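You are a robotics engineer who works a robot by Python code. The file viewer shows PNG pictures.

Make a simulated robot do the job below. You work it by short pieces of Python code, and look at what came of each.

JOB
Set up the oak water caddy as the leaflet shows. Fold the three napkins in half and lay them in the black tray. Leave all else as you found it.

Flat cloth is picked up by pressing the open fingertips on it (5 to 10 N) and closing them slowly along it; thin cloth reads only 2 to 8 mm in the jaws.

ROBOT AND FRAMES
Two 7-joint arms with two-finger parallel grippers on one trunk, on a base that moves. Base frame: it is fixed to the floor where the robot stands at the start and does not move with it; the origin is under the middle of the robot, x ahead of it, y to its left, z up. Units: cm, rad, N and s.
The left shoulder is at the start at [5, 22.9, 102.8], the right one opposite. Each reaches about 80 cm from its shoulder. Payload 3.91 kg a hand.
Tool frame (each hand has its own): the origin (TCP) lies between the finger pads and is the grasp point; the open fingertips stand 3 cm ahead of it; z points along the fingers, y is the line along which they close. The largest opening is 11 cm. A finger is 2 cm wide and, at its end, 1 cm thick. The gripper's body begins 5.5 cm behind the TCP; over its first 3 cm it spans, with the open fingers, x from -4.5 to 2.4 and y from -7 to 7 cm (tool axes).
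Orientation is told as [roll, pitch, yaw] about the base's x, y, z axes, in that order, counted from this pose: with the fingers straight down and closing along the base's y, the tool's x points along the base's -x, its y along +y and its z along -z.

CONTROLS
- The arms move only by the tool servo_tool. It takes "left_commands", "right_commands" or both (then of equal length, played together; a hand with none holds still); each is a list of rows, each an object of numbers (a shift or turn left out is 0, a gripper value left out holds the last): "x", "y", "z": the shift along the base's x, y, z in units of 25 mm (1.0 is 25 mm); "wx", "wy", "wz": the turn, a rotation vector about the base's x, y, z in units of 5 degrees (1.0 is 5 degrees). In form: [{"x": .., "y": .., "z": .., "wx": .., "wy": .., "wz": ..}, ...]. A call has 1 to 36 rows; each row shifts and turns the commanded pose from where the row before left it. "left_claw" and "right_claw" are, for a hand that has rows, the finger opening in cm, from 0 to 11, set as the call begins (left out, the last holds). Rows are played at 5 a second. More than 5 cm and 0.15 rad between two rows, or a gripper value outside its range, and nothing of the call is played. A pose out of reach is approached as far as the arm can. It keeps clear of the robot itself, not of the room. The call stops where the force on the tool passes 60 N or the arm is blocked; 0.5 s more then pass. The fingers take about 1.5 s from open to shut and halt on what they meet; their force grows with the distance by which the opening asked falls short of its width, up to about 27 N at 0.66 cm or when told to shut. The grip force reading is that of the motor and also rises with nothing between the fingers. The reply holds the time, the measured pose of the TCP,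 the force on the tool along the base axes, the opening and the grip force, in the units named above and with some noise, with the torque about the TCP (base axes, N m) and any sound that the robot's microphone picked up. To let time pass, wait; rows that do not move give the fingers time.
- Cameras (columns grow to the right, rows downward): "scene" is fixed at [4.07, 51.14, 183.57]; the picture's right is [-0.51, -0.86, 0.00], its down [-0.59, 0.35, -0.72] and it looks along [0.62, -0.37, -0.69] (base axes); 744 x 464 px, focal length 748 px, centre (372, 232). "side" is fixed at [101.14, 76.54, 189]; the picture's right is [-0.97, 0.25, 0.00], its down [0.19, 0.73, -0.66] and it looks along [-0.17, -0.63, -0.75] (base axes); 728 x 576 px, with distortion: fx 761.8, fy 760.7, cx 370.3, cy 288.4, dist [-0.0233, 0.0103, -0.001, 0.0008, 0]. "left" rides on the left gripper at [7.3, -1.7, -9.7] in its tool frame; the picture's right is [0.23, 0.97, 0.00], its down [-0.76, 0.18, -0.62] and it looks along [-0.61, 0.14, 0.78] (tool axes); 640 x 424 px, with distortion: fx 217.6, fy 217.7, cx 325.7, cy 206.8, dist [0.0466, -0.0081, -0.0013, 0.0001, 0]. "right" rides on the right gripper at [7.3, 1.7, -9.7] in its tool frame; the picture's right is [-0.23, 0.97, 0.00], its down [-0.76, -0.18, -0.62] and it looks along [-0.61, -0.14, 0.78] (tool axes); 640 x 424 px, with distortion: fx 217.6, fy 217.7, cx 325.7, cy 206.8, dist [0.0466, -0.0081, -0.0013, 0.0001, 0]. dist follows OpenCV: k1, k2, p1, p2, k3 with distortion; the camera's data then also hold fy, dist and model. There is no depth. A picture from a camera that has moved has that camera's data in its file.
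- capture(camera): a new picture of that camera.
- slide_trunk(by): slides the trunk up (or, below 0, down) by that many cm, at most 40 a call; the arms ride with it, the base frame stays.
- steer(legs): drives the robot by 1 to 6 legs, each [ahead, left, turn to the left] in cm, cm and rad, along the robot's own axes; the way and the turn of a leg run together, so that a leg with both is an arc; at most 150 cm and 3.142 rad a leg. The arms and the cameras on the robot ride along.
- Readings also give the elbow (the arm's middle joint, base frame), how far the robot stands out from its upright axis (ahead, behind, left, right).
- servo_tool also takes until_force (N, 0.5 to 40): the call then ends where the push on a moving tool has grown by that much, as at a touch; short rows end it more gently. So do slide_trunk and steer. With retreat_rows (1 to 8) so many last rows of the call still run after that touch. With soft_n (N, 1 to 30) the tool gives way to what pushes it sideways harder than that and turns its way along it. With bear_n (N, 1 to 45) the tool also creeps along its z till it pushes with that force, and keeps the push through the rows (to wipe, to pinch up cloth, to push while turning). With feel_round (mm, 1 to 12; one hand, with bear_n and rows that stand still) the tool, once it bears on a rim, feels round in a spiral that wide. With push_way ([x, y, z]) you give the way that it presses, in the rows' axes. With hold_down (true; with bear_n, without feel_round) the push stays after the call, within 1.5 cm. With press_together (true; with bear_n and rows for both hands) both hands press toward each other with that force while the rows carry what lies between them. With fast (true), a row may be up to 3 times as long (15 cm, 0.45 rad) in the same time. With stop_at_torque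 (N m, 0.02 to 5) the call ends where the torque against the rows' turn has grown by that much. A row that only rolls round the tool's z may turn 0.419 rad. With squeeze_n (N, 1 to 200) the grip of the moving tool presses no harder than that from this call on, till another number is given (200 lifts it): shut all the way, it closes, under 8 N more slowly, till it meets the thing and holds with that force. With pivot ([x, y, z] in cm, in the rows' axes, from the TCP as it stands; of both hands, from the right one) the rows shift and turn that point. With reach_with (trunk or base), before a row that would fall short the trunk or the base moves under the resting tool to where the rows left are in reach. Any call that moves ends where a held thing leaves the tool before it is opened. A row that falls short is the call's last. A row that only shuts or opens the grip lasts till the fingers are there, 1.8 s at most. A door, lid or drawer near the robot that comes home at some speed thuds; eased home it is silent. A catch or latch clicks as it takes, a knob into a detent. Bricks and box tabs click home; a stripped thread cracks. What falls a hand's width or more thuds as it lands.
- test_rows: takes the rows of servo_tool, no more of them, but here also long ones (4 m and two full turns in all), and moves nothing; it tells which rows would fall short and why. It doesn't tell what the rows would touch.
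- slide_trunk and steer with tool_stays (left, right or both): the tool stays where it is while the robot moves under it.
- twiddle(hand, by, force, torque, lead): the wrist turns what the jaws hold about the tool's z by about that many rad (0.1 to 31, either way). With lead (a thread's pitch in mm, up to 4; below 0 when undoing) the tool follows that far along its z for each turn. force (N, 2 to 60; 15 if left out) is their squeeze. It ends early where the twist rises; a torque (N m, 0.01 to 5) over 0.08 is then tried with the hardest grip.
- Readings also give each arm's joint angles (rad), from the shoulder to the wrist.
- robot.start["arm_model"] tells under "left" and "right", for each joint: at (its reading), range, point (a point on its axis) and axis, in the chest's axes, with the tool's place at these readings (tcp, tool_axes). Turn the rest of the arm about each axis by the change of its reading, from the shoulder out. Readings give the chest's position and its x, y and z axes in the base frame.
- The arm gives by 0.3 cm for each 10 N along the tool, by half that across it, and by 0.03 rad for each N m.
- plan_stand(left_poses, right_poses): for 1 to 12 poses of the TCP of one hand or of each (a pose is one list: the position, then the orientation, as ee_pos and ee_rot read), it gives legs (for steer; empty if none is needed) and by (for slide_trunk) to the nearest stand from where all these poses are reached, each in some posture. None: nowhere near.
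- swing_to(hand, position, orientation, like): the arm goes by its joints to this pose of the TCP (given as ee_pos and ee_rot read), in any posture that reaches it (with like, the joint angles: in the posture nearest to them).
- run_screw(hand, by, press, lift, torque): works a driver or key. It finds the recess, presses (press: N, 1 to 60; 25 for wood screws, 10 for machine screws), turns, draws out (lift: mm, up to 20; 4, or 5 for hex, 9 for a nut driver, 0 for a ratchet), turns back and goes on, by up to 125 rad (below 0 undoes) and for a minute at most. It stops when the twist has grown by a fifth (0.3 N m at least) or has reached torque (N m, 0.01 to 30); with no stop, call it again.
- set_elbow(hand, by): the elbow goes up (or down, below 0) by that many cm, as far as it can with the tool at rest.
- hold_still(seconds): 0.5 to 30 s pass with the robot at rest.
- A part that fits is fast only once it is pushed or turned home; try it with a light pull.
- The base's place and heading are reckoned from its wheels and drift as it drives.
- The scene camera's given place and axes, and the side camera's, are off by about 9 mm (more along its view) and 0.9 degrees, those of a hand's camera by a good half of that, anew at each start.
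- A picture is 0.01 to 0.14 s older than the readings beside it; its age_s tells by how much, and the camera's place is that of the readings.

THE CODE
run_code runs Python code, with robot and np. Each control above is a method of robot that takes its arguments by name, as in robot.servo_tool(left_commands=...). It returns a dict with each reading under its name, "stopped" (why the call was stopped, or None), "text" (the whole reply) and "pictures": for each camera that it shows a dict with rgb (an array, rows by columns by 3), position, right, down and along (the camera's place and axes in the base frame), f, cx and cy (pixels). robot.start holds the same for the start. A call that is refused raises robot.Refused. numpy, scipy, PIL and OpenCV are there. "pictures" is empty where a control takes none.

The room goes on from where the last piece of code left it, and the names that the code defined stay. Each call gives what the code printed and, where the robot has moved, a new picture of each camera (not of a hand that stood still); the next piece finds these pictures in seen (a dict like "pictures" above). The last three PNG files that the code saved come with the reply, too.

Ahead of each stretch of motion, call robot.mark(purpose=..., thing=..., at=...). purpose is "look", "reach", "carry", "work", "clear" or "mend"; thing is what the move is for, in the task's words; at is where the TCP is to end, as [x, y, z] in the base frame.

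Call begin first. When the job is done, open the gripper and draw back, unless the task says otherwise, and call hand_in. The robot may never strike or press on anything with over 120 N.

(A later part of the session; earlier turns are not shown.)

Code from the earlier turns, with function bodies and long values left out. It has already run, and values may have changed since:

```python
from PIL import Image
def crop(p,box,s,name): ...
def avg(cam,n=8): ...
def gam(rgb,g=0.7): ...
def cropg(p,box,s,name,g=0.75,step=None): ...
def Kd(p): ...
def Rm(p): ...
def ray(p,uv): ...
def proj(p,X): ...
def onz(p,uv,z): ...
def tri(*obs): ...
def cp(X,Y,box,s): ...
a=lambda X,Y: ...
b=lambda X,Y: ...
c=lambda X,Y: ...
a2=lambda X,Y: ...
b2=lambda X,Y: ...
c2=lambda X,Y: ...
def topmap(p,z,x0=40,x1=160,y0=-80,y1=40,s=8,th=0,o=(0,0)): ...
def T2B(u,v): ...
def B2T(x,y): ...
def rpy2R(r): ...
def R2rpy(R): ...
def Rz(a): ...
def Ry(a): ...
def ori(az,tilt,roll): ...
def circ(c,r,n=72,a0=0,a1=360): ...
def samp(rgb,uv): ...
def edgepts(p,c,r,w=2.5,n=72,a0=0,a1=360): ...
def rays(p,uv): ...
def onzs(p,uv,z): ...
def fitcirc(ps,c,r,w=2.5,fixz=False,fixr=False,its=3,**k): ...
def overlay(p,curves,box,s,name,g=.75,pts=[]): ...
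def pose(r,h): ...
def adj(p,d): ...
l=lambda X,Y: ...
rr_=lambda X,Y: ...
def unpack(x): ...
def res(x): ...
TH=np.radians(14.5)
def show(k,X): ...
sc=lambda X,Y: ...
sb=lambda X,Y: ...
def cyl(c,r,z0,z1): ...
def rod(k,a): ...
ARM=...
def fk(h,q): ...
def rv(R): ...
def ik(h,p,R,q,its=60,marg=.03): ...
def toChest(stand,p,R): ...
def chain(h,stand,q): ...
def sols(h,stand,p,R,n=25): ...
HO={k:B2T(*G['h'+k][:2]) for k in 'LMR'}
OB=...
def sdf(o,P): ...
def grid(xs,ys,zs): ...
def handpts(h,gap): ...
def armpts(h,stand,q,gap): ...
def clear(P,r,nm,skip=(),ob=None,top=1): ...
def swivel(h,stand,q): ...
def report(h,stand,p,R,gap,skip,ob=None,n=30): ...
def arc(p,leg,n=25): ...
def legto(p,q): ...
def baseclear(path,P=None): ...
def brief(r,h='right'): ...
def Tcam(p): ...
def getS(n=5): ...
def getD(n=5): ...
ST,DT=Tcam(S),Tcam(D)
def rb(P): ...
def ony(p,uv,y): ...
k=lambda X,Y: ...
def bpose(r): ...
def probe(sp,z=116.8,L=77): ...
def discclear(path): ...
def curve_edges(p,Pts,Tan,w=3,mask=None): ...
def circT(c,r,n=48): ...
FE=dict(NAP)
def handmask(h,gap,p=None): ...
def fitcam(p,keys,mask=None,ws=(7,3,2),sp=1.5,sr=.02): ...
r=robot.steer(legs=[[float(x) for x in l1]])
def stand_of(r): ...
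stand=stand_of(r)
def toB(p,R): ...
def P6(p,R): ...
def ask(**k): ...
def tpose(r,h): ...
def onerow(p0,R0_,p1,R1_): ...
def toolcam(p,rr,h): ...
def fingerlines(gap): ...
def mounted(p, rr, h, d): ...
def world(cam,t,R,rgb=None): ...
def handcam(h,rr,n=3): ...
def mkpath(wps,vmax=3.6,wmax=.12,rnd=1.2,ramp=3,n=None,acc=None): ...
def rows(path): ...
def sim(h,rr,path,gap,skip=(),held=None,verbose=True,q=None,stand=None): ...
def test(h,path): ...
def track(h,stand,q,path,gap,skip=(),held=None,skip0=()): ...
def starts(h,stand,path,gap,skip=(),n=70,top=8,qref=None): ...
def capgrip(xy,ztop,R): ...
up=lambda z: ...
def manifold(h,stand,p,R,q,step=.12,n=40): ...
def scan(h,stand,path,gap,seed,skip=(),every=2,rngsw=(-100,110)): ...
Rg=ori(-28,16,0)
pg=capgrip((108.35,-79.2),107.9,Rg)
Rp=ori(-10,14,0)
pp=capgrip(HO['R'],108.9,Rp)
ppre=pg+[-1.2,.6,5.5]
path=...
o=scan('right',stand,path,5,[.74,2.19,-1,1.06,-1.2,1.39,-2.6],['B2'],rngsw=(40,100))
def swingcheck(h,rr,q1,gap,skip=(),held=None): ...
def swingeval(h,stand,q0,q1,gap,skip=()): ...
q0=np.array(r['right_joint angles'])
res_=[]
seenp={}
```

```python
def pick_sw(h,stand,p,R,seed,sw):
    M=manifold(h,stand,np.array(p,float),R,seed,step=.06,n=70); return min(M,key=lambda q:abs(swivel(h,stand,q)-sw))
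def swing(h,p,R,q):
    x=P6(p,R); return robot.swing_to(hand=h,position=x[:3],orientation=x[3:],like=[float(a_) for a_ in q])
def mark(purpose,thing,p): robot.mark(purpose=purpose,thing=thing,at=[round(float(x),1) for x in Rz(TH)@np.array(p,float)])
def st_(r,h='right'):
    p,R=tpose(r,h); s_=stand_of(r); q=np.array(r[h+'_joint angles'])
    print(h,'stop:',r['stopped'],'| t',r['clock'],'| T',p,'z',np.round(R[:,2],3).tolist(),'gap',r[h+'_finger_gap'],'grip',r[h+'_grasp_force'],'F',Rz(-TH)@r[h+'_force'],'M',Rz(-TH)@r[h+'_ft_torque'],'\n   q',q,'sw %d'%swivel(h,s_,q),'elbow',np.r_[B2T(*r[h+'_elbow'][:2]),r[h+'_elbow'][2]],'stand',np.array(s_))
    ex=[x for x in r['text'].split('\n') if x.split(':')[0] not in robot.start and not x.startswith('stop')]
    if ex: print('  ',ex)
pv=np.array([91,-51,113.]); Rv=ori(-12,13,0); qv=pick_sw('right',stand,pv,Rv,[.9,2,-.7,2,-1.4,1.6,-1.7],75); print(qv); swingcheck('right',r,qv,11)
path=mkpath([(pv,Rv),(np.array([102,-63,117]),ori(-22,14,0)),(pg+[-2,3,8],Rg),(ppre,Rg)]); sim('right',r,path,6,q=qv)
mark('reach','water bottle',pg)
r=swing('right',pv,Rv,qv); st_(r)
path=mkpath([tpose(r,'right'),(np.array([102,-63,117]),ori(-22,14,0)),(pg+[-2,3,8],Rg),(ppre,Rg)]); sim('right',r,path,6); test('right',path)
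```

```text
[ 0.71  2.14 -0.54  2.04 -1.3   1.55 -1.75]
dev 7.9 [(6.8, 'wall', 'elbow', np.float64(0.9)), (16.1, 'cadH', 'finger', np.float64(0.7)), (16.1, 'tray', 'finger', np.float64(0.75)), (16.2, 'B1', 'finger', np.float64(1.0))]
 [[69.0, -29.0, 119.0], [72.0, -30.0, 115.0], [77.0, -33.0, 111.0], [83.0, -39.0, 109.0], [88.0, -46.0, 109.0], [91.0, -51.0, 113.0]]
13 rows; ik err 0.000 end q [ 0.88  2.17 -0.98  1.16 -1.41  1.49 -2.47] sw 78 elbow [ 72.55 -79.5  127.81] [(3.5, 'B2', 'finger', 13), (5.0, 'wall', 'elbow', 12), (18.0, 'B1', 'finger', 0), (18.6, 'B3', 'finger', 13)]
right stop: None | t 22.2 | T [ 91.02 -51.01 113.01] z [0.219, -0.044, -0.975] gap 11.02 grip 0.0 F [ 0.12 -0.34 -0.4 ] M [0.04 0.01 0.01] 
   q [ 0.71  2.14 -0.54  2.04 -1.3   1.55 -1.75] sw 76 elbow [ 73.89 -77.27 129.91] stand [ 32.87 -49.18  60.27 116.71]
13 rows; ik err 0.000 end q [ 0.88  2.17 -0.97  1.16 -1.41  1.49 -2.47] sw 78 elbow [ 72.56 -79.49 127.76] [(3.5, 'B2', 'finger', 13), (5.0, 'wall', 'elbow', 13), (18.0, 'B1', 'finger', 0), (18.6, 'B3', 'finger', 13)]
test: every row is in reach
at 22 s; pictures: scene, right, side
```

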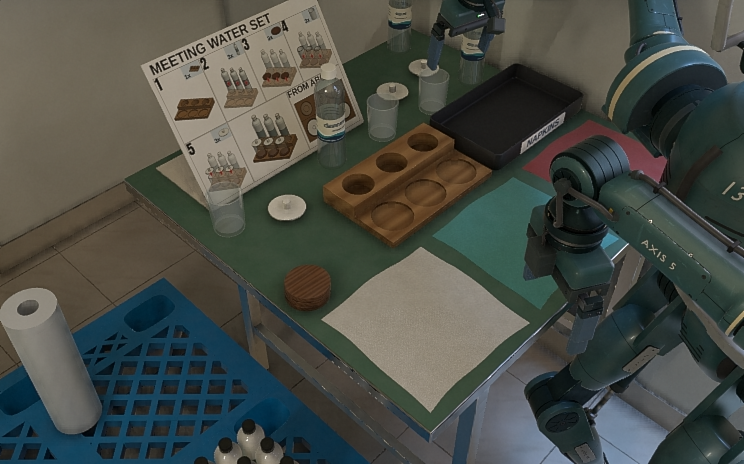

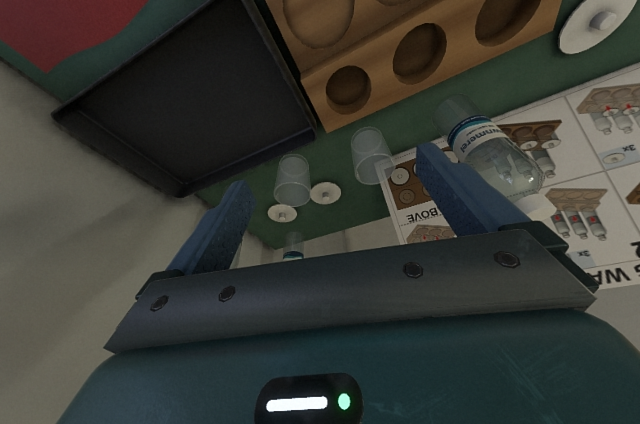

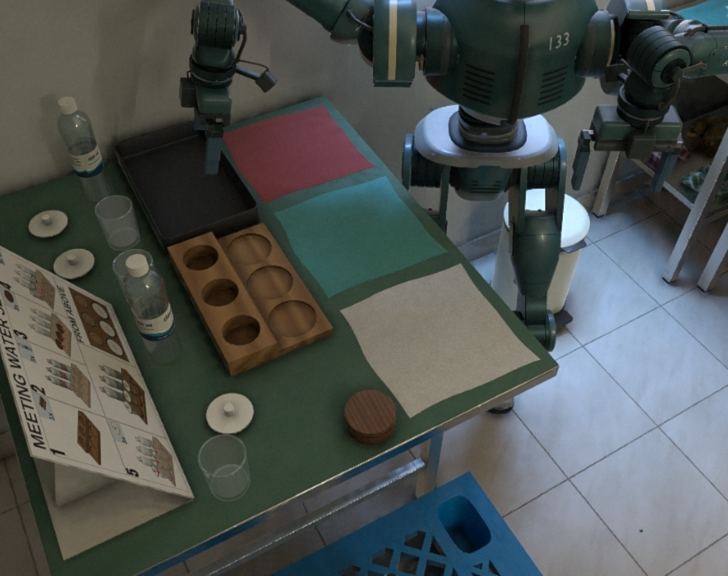

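```python
H4=handcam('right',r); r4=r
q4,d4,ob,e=fitcam(H4,list(FE),handmask('right',11),sp=.5,sr=.006); print(d4*[1,1,1,57.3,57.3,57.3],len(ob[0]),e)
overlay(q4,[v[0] for v in FE.values()]+[circ([*HO[k],z],3.16,30) for k in 'LMR' for z in (86,)]+sum([cyl(OB[k][1:3],3.0,85,85)+cyl(OB[k][1:3],3.4,93.55,93.55) for k in ('GM','GR')],[]),(240,0,640,260),3.5,'a.png',g=.6)
def go(h,path,claw=None,**k):
    if claw is not None: k[h+'_claw']=claw
    return robot.servo_tool(**{h+'_commands':rows(path)},**k)
r=go('right',path,6.0); st_(r)
```

```text
[ 1.12 -0.5   0.29  0.78  1.36  0.13] 162 0.2878622172707337
right stop: None | t 25.1 | T [106.65 -78.36 114.35] z [0.242, -0.131, -0.961] gap 6.02 grip 0.0 F [ 0.24  0.14 -0.3 ] M [-0.03  0.02 -0.01] 
   q [ 0.87  2.17 -0.98  1.16 -1.4   1.49 -2.48] sw 77 elbow [ 72.54 -79.38 127.88] stand [ 32.87 -49.18  60.27 116.72]
   ["right joints allow a turn about the tool's z of: [6.283, -0.524]"]
at 25 s; pictures: scene, right, side, a.png
```

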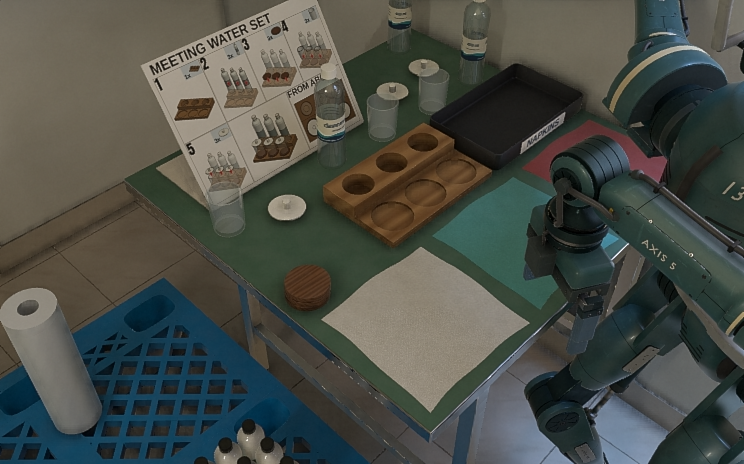

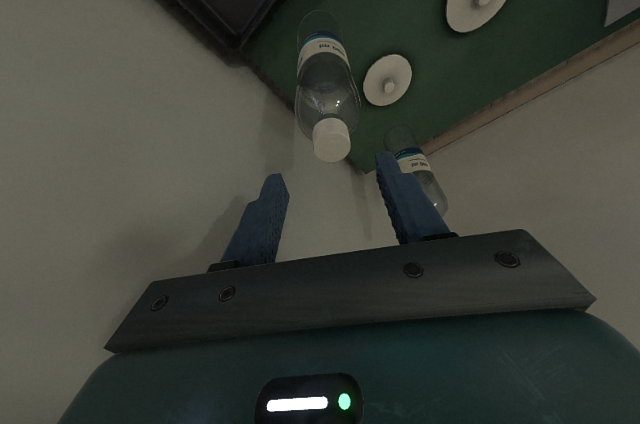

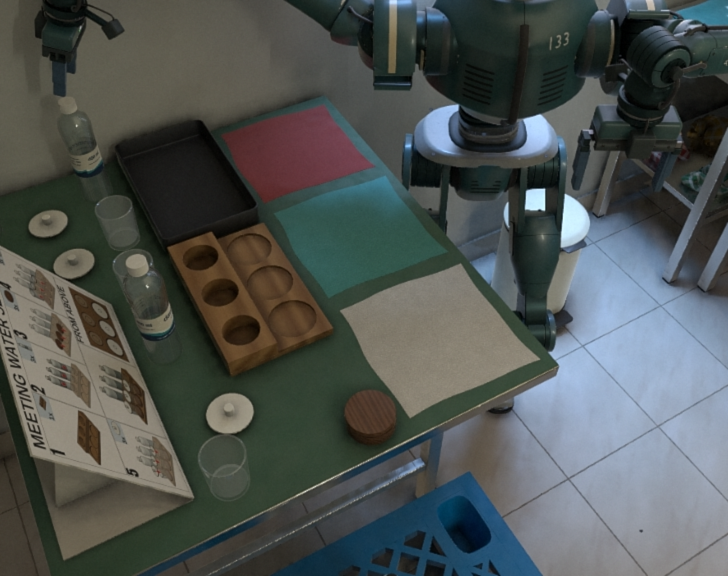

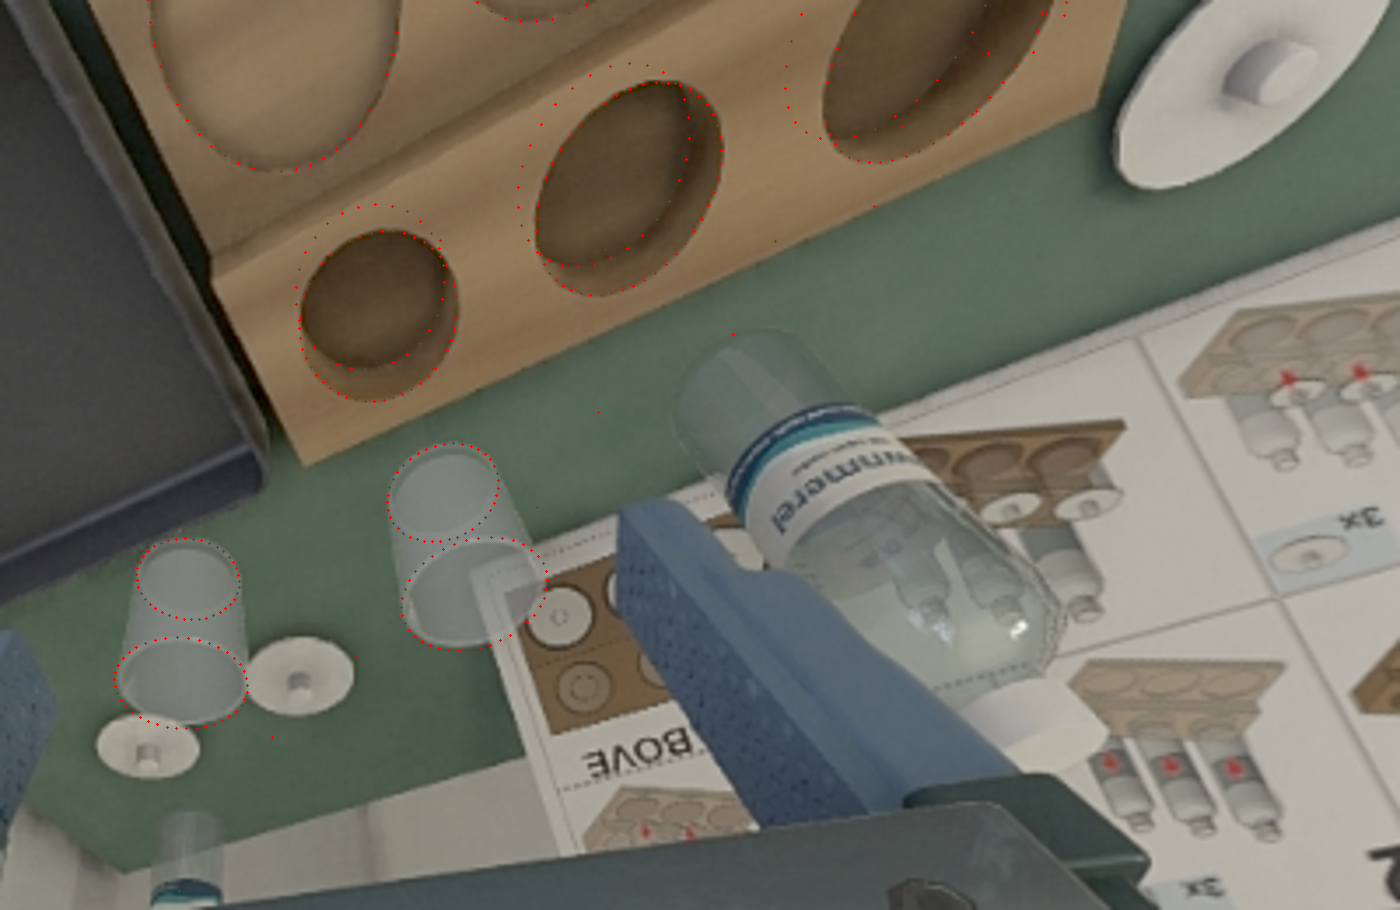

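```python
H5=handcam('right',r); D5=getD(); r5=r; t,R=tpose(r,'right')
def bottle(xy,z0=85): return cyl(xy,2.9,z0+.5,z0+7.3)+cyl(xy,2.9,z0+12.5,z0+12.5)[:1]+cyl(xy,1.55,z0+20.9,z0+22.9)
def both(ims,name):
    im=Image.new('RGB',(sum(i.width for i in ims),max(i.height for i in ims))); x=0
    for i in ims: im.paste(i,(x,0)); x+=i.width
    im.save(name)
def fl(r,h='right'):
    t,R=tpose(r,h); return [x@R.T+t for x in fingerlines(r[h+'_finger_gap']+.18)]
overlay(H5,bottle((108.35,-79.2))+bottle((130.8,-78.2))+fl(r)+[circ([*OB[k][1:3],86],3.8,40) for k in('LA','LB')],(255,0,515,230),5,'a.png',g=.5)
overlay(D5,bottle((108.35,-79.2))+fl(r),(30,50,130,210),7,'b.png',g=.6)
x,e=fitcirc([H5],np.array([108.35,-79.2,107.9]),1.55,w=5,fixz=True); print(x,e)
```

```text
[108.11 -78.76 107.9    1.45] 0.01722420302819424
at 25 s; pictures: a.png, b.png
```

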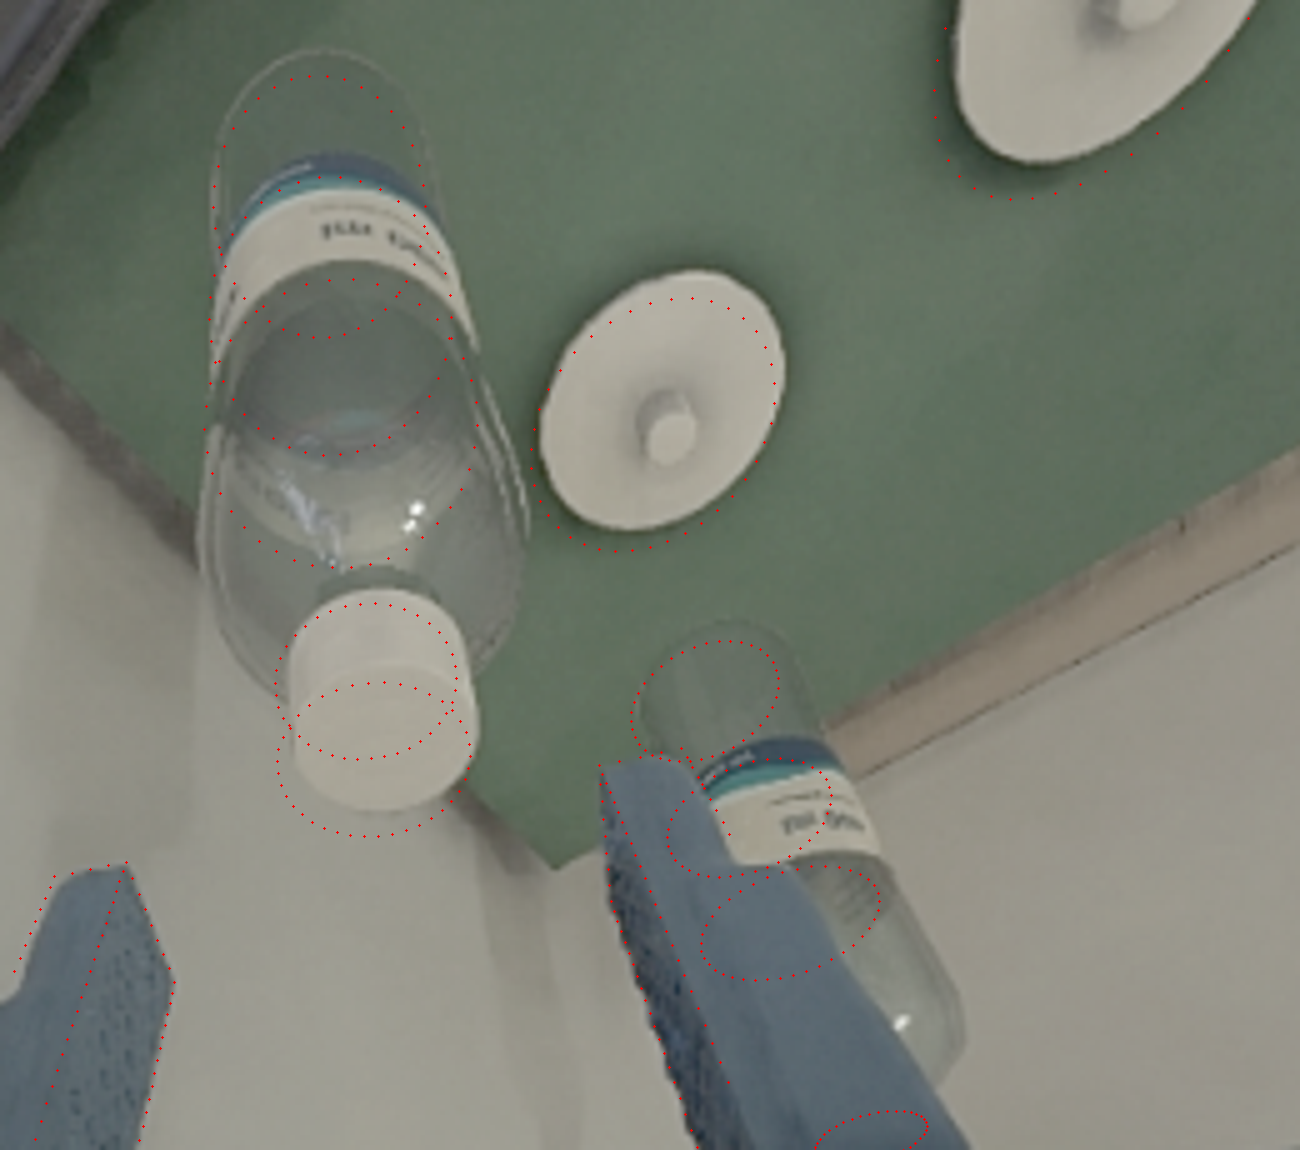

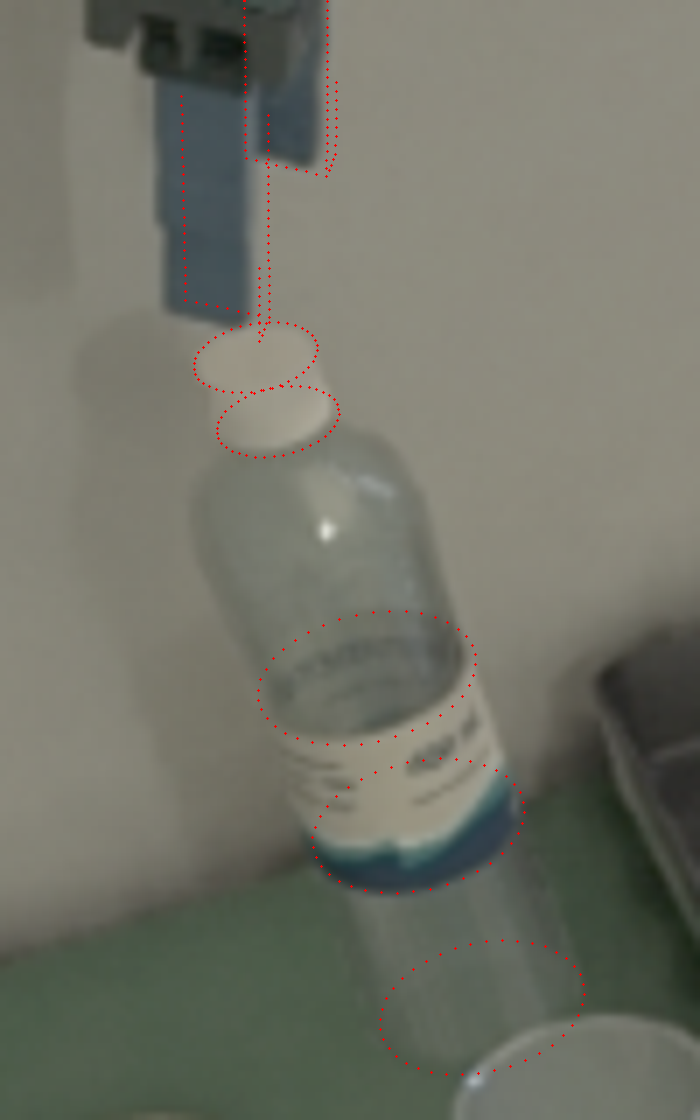

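```python
pg=capgrip((108.12,-78.78),107.8,Rg)
path=mkpath([tpose(r,'right'),(pg+[-.2,.1,2.5],Rg),(pg,Rg)],vmax=2.2)
r=go('right',path); st_(r)
def claw(h,g,n=1,**k): return robot.servo_tool(**{h+'_commands':[{}]*n,h+'_claw':g},**k)
r=claw('right',0); st_(r)
```

```text
right stop: None | t 26.7 | T [107.6  -78.48 108.62] z [0.246, -0.129, -0.961] gap 6.02 grip 0.1 F [ 0.27 -0.17  0.4 ] M [0.02 0.04 0.  ] 
   q [ 0.94  2.13 -1.15  1.2  -1.4   1.35 -2.44] sw 73 elbow [ 73.06 -79.84 126.2 ] stand [ 32.86 -49.17  60.27 116.72]
   ["right joints allow a turn about the tool's z of: [5.585, -0.524]"]
right stop: None | t 27.7 | T [107.58 -78.5  108.66] z [0.247, -0.127, -0.961] gap 2.92 grip 26.9 F [-0.05 -0.61  0.3 ] M [ 0.04 -0.    0.01] 
   q [ 0.94  2.13 -1.15  1.2  -1.4   1.35 -2.44] sw 73 elbow [ 73.06 -79.84 126.2 ] stand [ 32.87 -49.19  60.27 116.72]
   ['left_mean force: [0.3, 0.02, 0.6]', 'right_mean force: [0.11, -0.28, 0.17]', "right joints allow a turn about the tool's z of: [5.585, -0.524]"]
at 28 s; pictures: scene, right, side
```

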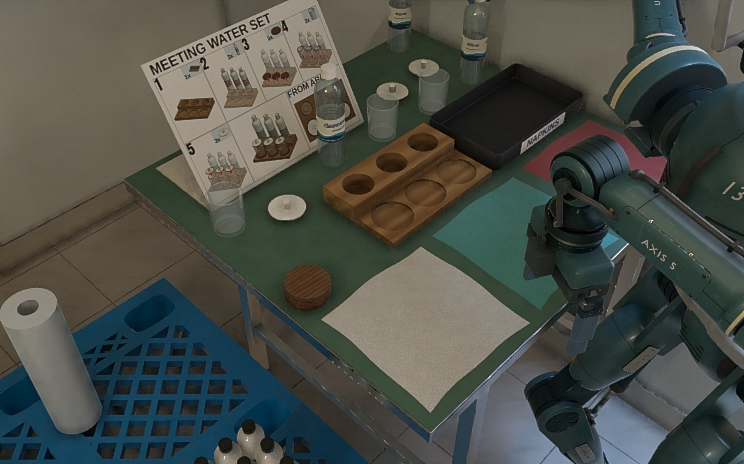

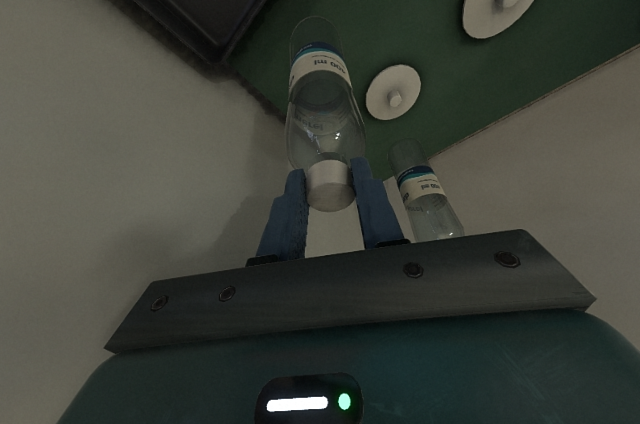

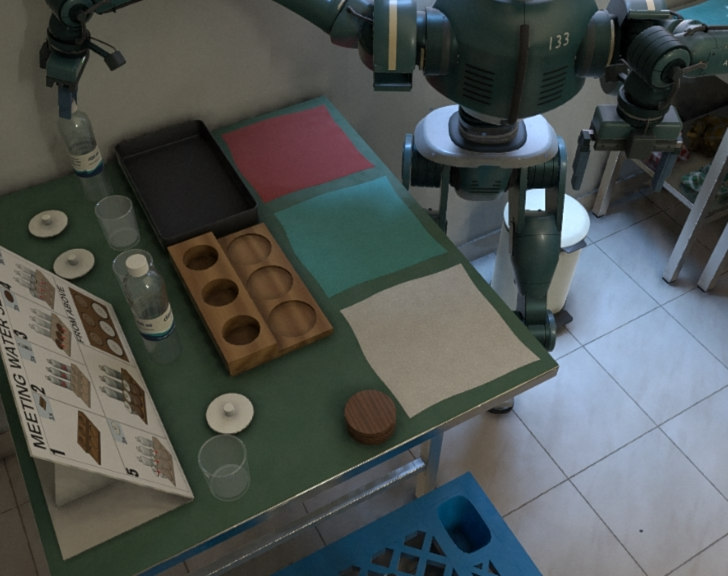

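```python
def heldcyl(t,R,xy,z0,z1,rad):
    zs=np.linspace(z0+.5,z1-.5,6); P=np.concatenate([circ([xy[0],xy[1],z],rad-.5,8) for z in zs]); return (P-t)@R,np.full(len(P),.5)
t,R=tpose(r,'right'); tg,Rg_=t,R; hb=heldcyl(t,R,(108.12,-78.78),85,104,2.9)
Rp=Rz(np.radians(18))@R; off=Rz(np.radians(18))@(t-[108.12,-78.78,85])
ph=np.r_[HO['R']+[.1,.1],90.2]+off
path=mkpath([(t,R),(t+[-.3,.3,9],R),(np.array([101,-67,120.]),Rz(np.radians(8))@R),(ph+up(4),Rp),(ph,Rp)],vmax=3.0)
sim('right',r,path[4:],3,['B2'],held=hb); test('right',path)
mark('carry','water bottle',np.r_[HO['R'],86]+off)
r=go('right',path); st_(r)
```

```text
14 rows; ik err 0.000 end q [ 0.48  2.08 -0.37  1.84 -1.36  1.51 -1.85] sw 74 elbow [ 76.55 -74.14 130.47] [(1.3, 'cadH', 'held', 14), (2.5, 'GR', 'held', 4), (4.2, 'cadL', 'held', 14), (4.4, 'tray', 'held', 0)]
test: every row is in reach
right stop: stopped in row 5 (right hand): the held thing left the tool; the commanded pose is now the measured one | t 29.2 | T [106.72 -77.23 117.14] z [0.249, -0.127, -0.96] gap 0.0 grip 21.0 F [ 0.31 -0.39 -0.2 ] M [0.03 0.03 0.  ] 
   q [ 0.81  2.16 -0.86  1.13 -1.41  1.55 -2.47] sw 79 elbow [ 72.89 -78.76 128.68] stand [ 32.89 -49.19  60.27 116.74]
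   ["right joints allow a turn about the tool's z of: [6.283, -0.524]"]
at 29 s; pictures: scene, right, side
```

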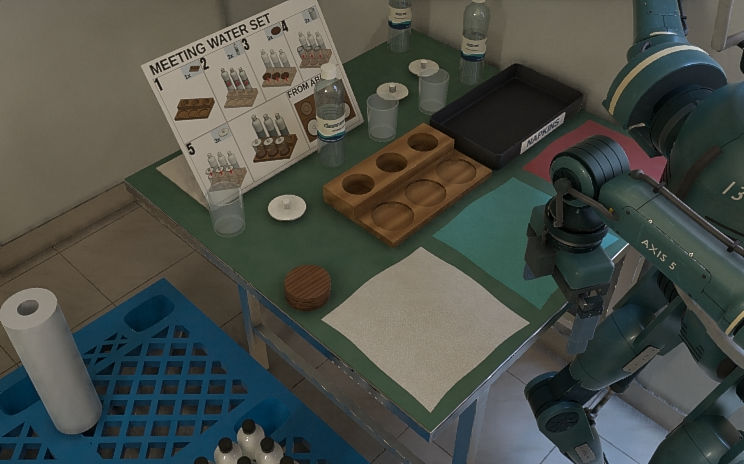

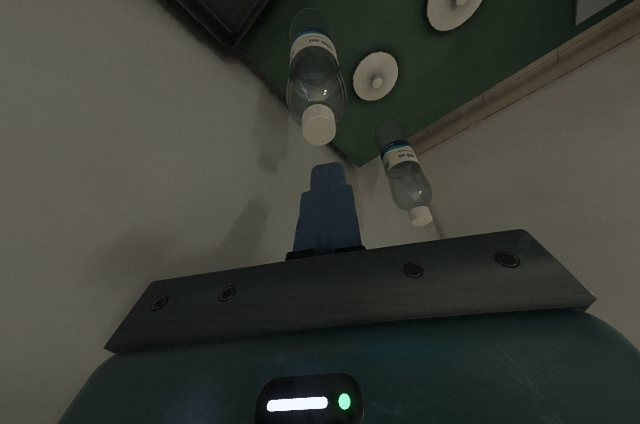

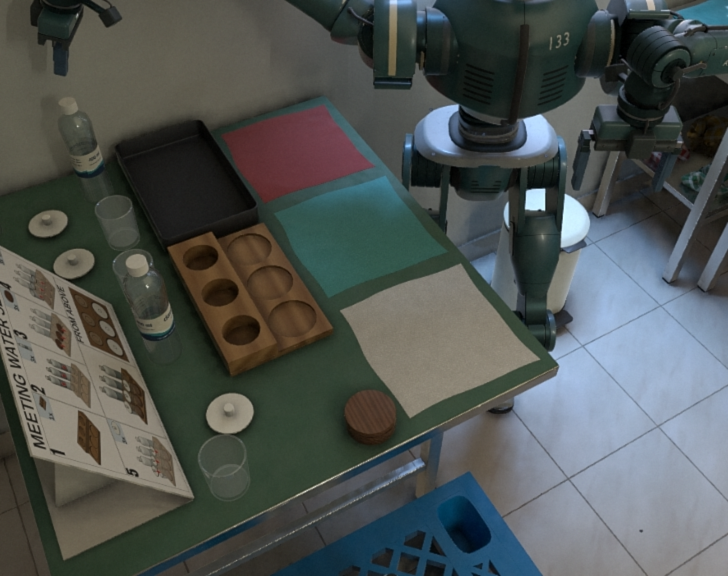

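```python
H6=handcam('right',r,5); D6=getD(); S6=getS(); r6=r
print(r['text'])
both([cropg(p,(45,85,125,210),6,'a.png',g=.6) for p in (D5,D6)]+[cropg(p,(450,0,500,90),6,'a.png',g=.6) for p in (ST,S6)],'a.png')
cropg(H6,(270,0,450,240),5,'b.png',g=.5)
x,e=fitcirc([H6],np.array([108.1,-78.76,107.9]),1.45,w=5,fixz=True); print(x,e)
cropg(H4,(425,85,565,235),8,'c.png',g=.7)
```

```text
clock: 29.2
left_ee_pos: [43.62, 2.16, 116.79]
left_ee_rot: [-0.007, 0.003, 1.305]
left_force: [0.0, -0.2, 0.4]
left_ft_torque: [0.03, 0.0, -0.01]
left_finger_gap: 11.02
left_grasp_force: 0.1
left_joint angles: [2.131, 0.593, -1.649, 1.782, 2.082, -1.698, 1.204]
left_elbow: [14.21, -2.39, 130.8]
right_ee_pos: [122.66, -48.05, 117.14]
right_ee_rot: [0.004, -0.283, -0.232]
right_force: [0.4, -0.3, -0.2]
right_ft_torque: [0.02, 0.04, 0.0]
right_finger_gap: 0.0
right_grasp_force: 21.0
right_joint angles: [0.815, 2.164, -0.86, 1.129, -1.405, 1.552, -2.473]
right_elbow: [90.29, -58.0, 128.68]
right joints allow a turn about the tool's z of: [6.283, -0.524]
trunk travel left (down, up): [-38.7, 11.6]
robot x, y, heading: [43.71, -39.19, 1.305]
stands out: [44.0, 30.0, 45.0, 81.0]
chest position: [44.16, -39.39, 116.74]
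chest axes: [[0.2627, 0.9649, 0.0001], [-0.9649, 0.2627, 0.0003], [0.0002, -0.0001, 1.0]]
stops so far: 3
stopped in row 5 (right hand): the held thing left the tool; the commanded pose is now the measured one
[108.01 -78.57 107.9    1.46] 0.020082306938117512
at 29 s; pictures: a.png, b.png, c.png
```

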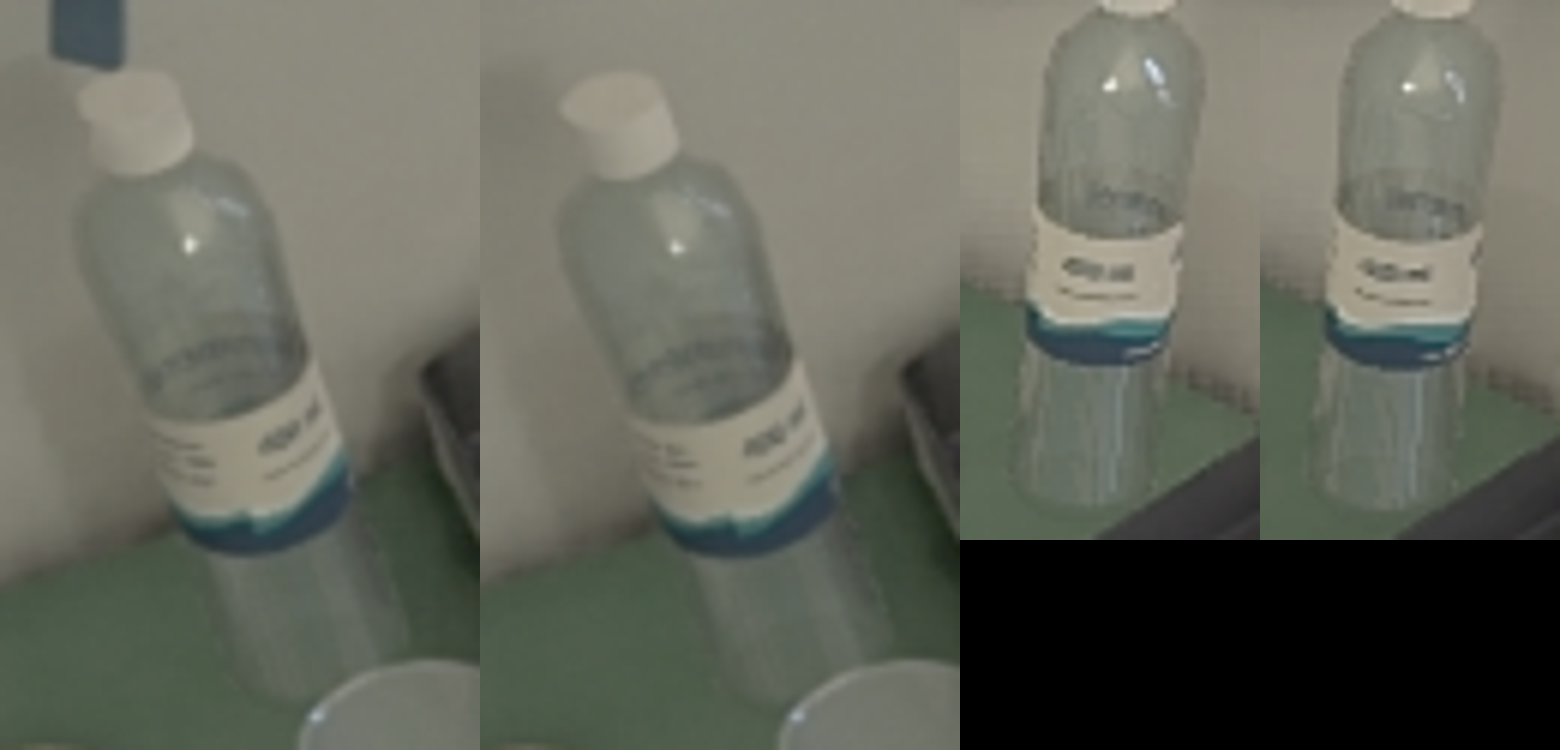

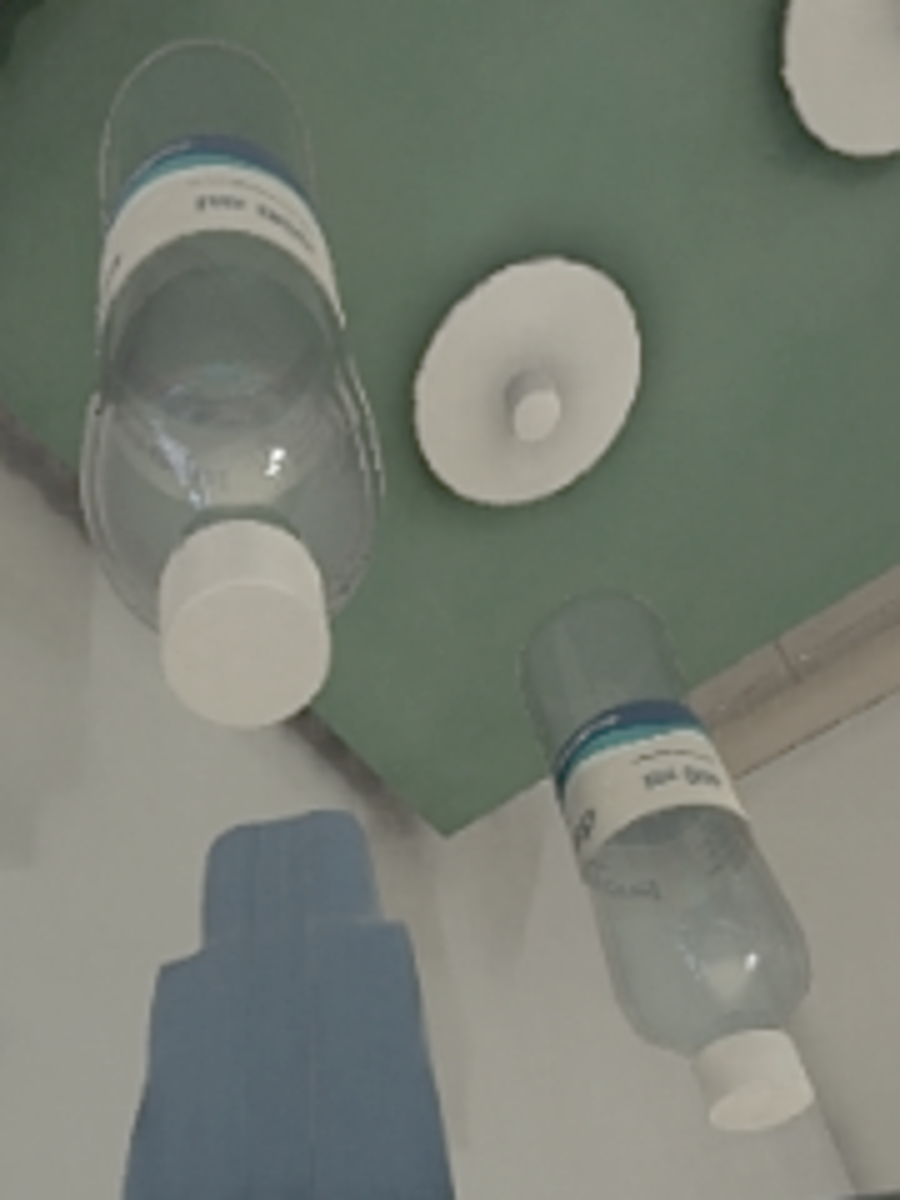

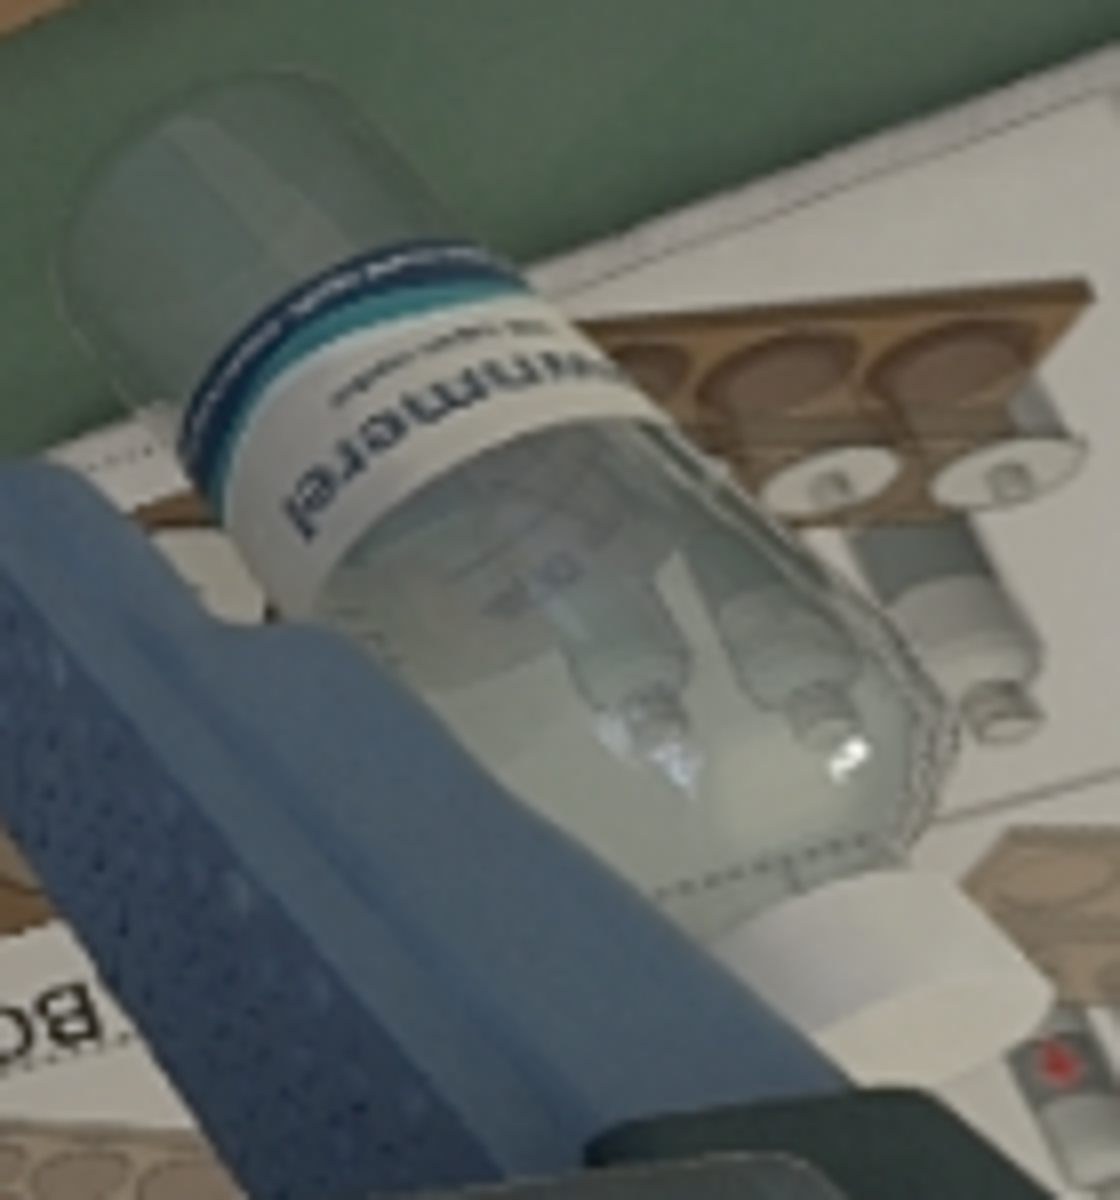

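```python
def bodygrip(xy,z,R,along=1.9): 
    p=np.array([xy[0],xy[1],z]); p[:2]-=along*R[:2,2]; return p
Rg=ori(-28,12,0); pg=bodygrip((107.92,-78.52),103.15,Rg)
t,R=tpose(r,'right')
path=mkpath([(t,R),(pg+[-.2,.1,10],Rg),(pg,Rg)],vmax=2.2,ramp=4); sim('right',r,path,8,['B2']); test('right',path)
mark('mend','water bottle',pg)
r=go('right',path,8.2); st_(r)
H7=handcam('right',r); D7=getD()
both([overlay(H7,fl(r),(220,0,440,290),3.6,'a.png',g=.5),overlay(D7,fl(r),(30,60,130,210),7,'a.png',g=.6)],'a.png')
```

```text
11 rows; ik err 0.000 end q [ 1.01  2.07 -1.3   1.17 -1.37  1.3  -2.46] sw 70 elbow [ 74.28 -79.61 124.21] [(4.9, 'wall', 'elbow', 9), (9.3, 'GR', 'finger', 11), (11.3, 'tray', 'finger', 11), (13.5, 'LA', 'finger', 11)]
test: every row is in reach
right stop: None | t 31.6 | T [107.56 -78.3  103.18] z [0.188, -0.097, -0.977] gap 8.23 grip 0.0 F [-0.1   0.03  0.1 ] M [0. 0. 0.] 
   q [ 0.99  2.08 -1.3   1.17 -1.35  1.29 -2.46] sw 69 elbow [ 74.23 -79.54 124.49] stand [ 32.87 -49.18  60.27 116.74]
   ["right joints allow a turn about the tool's z of: [6.283, -0.524]"]
at 32 s; pictures: scene, right, side, a.png
```

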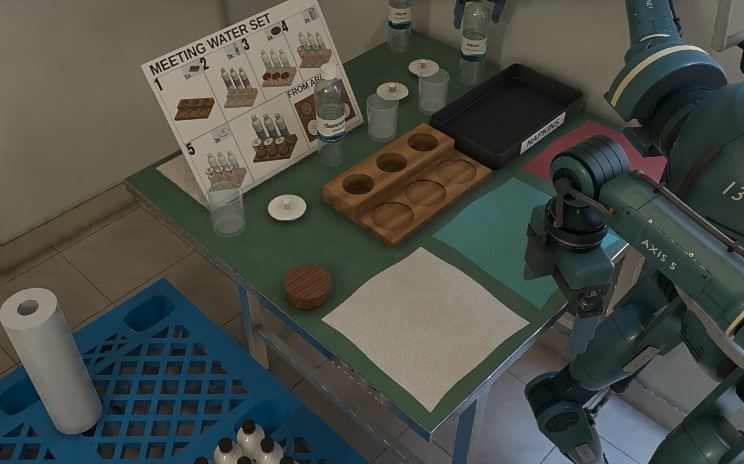

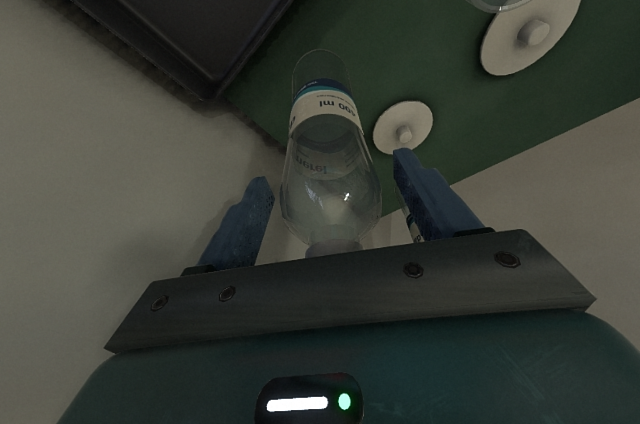

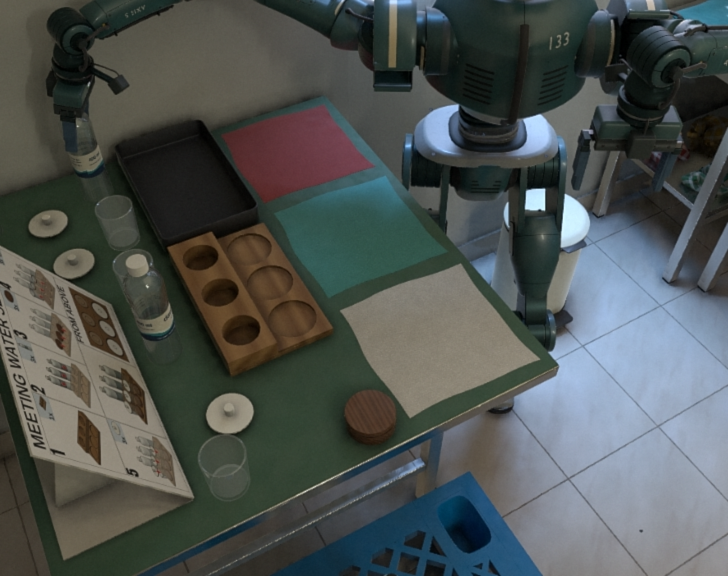

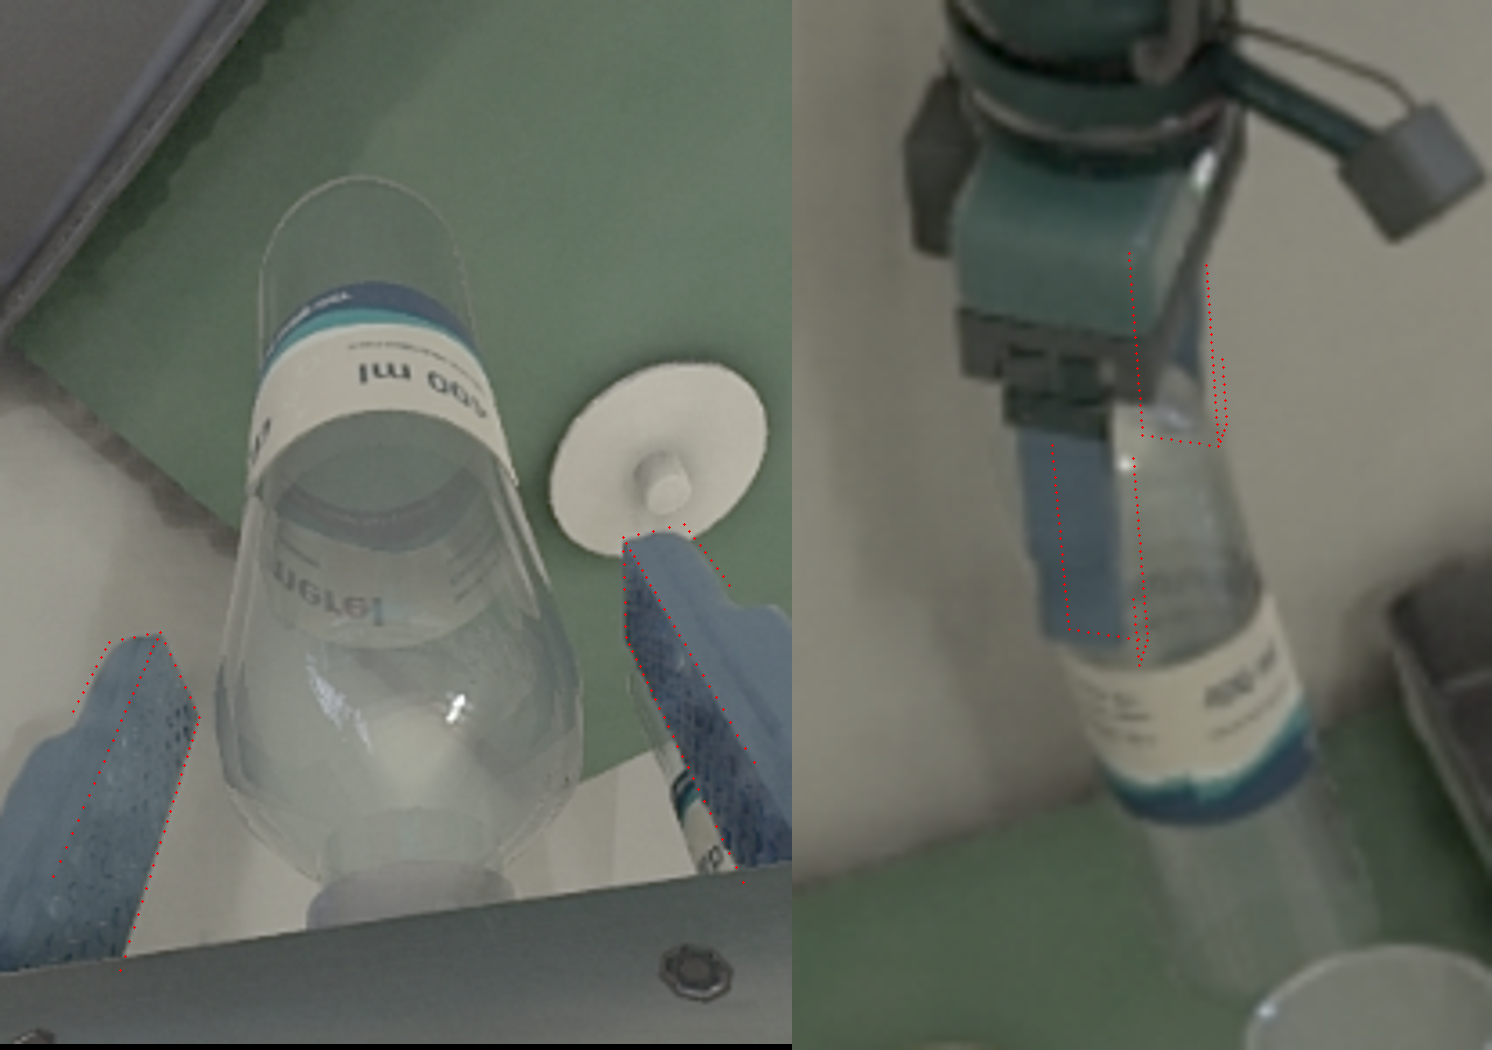

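```python
r=claw('right',0); st_(r); tg,Rg_=tpose(r,'right')
mark('carry','water bottle',np.r_[HO['R'],104.2])
r=go('right',mkpath([(tg,Rg_),(tg+up(2),Rg_)],vmax=.7)); st_(r)
```

```text
right stop: None | t 32.8 | T [107.55 -78.31 103.2 ] z [0.188, -0.097, -0.977] gap 6.02 grip 26.7 F [0.03 0.1  0.1 ] M [ 0.02 -0.01  0.  ] 
   q [ 0.99  2.08 -1.3   1.17 -1.35  1.29 -2.46] sw 69 elbow [ 74.23 -79.54 124.49] stand [ 32.87 -49.18  60.27 116.74]
   ['left_mean force: [-0.05, -0.21, 0.37]', 'right_mean force: [0.03, 0.2, 0.21]', "right joints allow a turn about the tool's z of: [6.283, -0.524]"]
right stop: None | t 34.5 | T [107.62 -78.31 105.17] z [0.186, -0.096, -0.978] gap 6.02 grip 27.3 F [-0.1   0.03 -6.9 ] M [ 0.02  0.   -0.01] 
   q [ 0.96  2.09 -1.23  1.16 -1.35  1.34 -2.48] sw 71 elbow [ 74.07 -79.36 125.08] stand [ 32.94 -49.24  60.27 116.72]
   ["right joints allow a turn about the tool's z of: [6.283, -0.524]"]
at 34 s; pictures: scene, right, side
```

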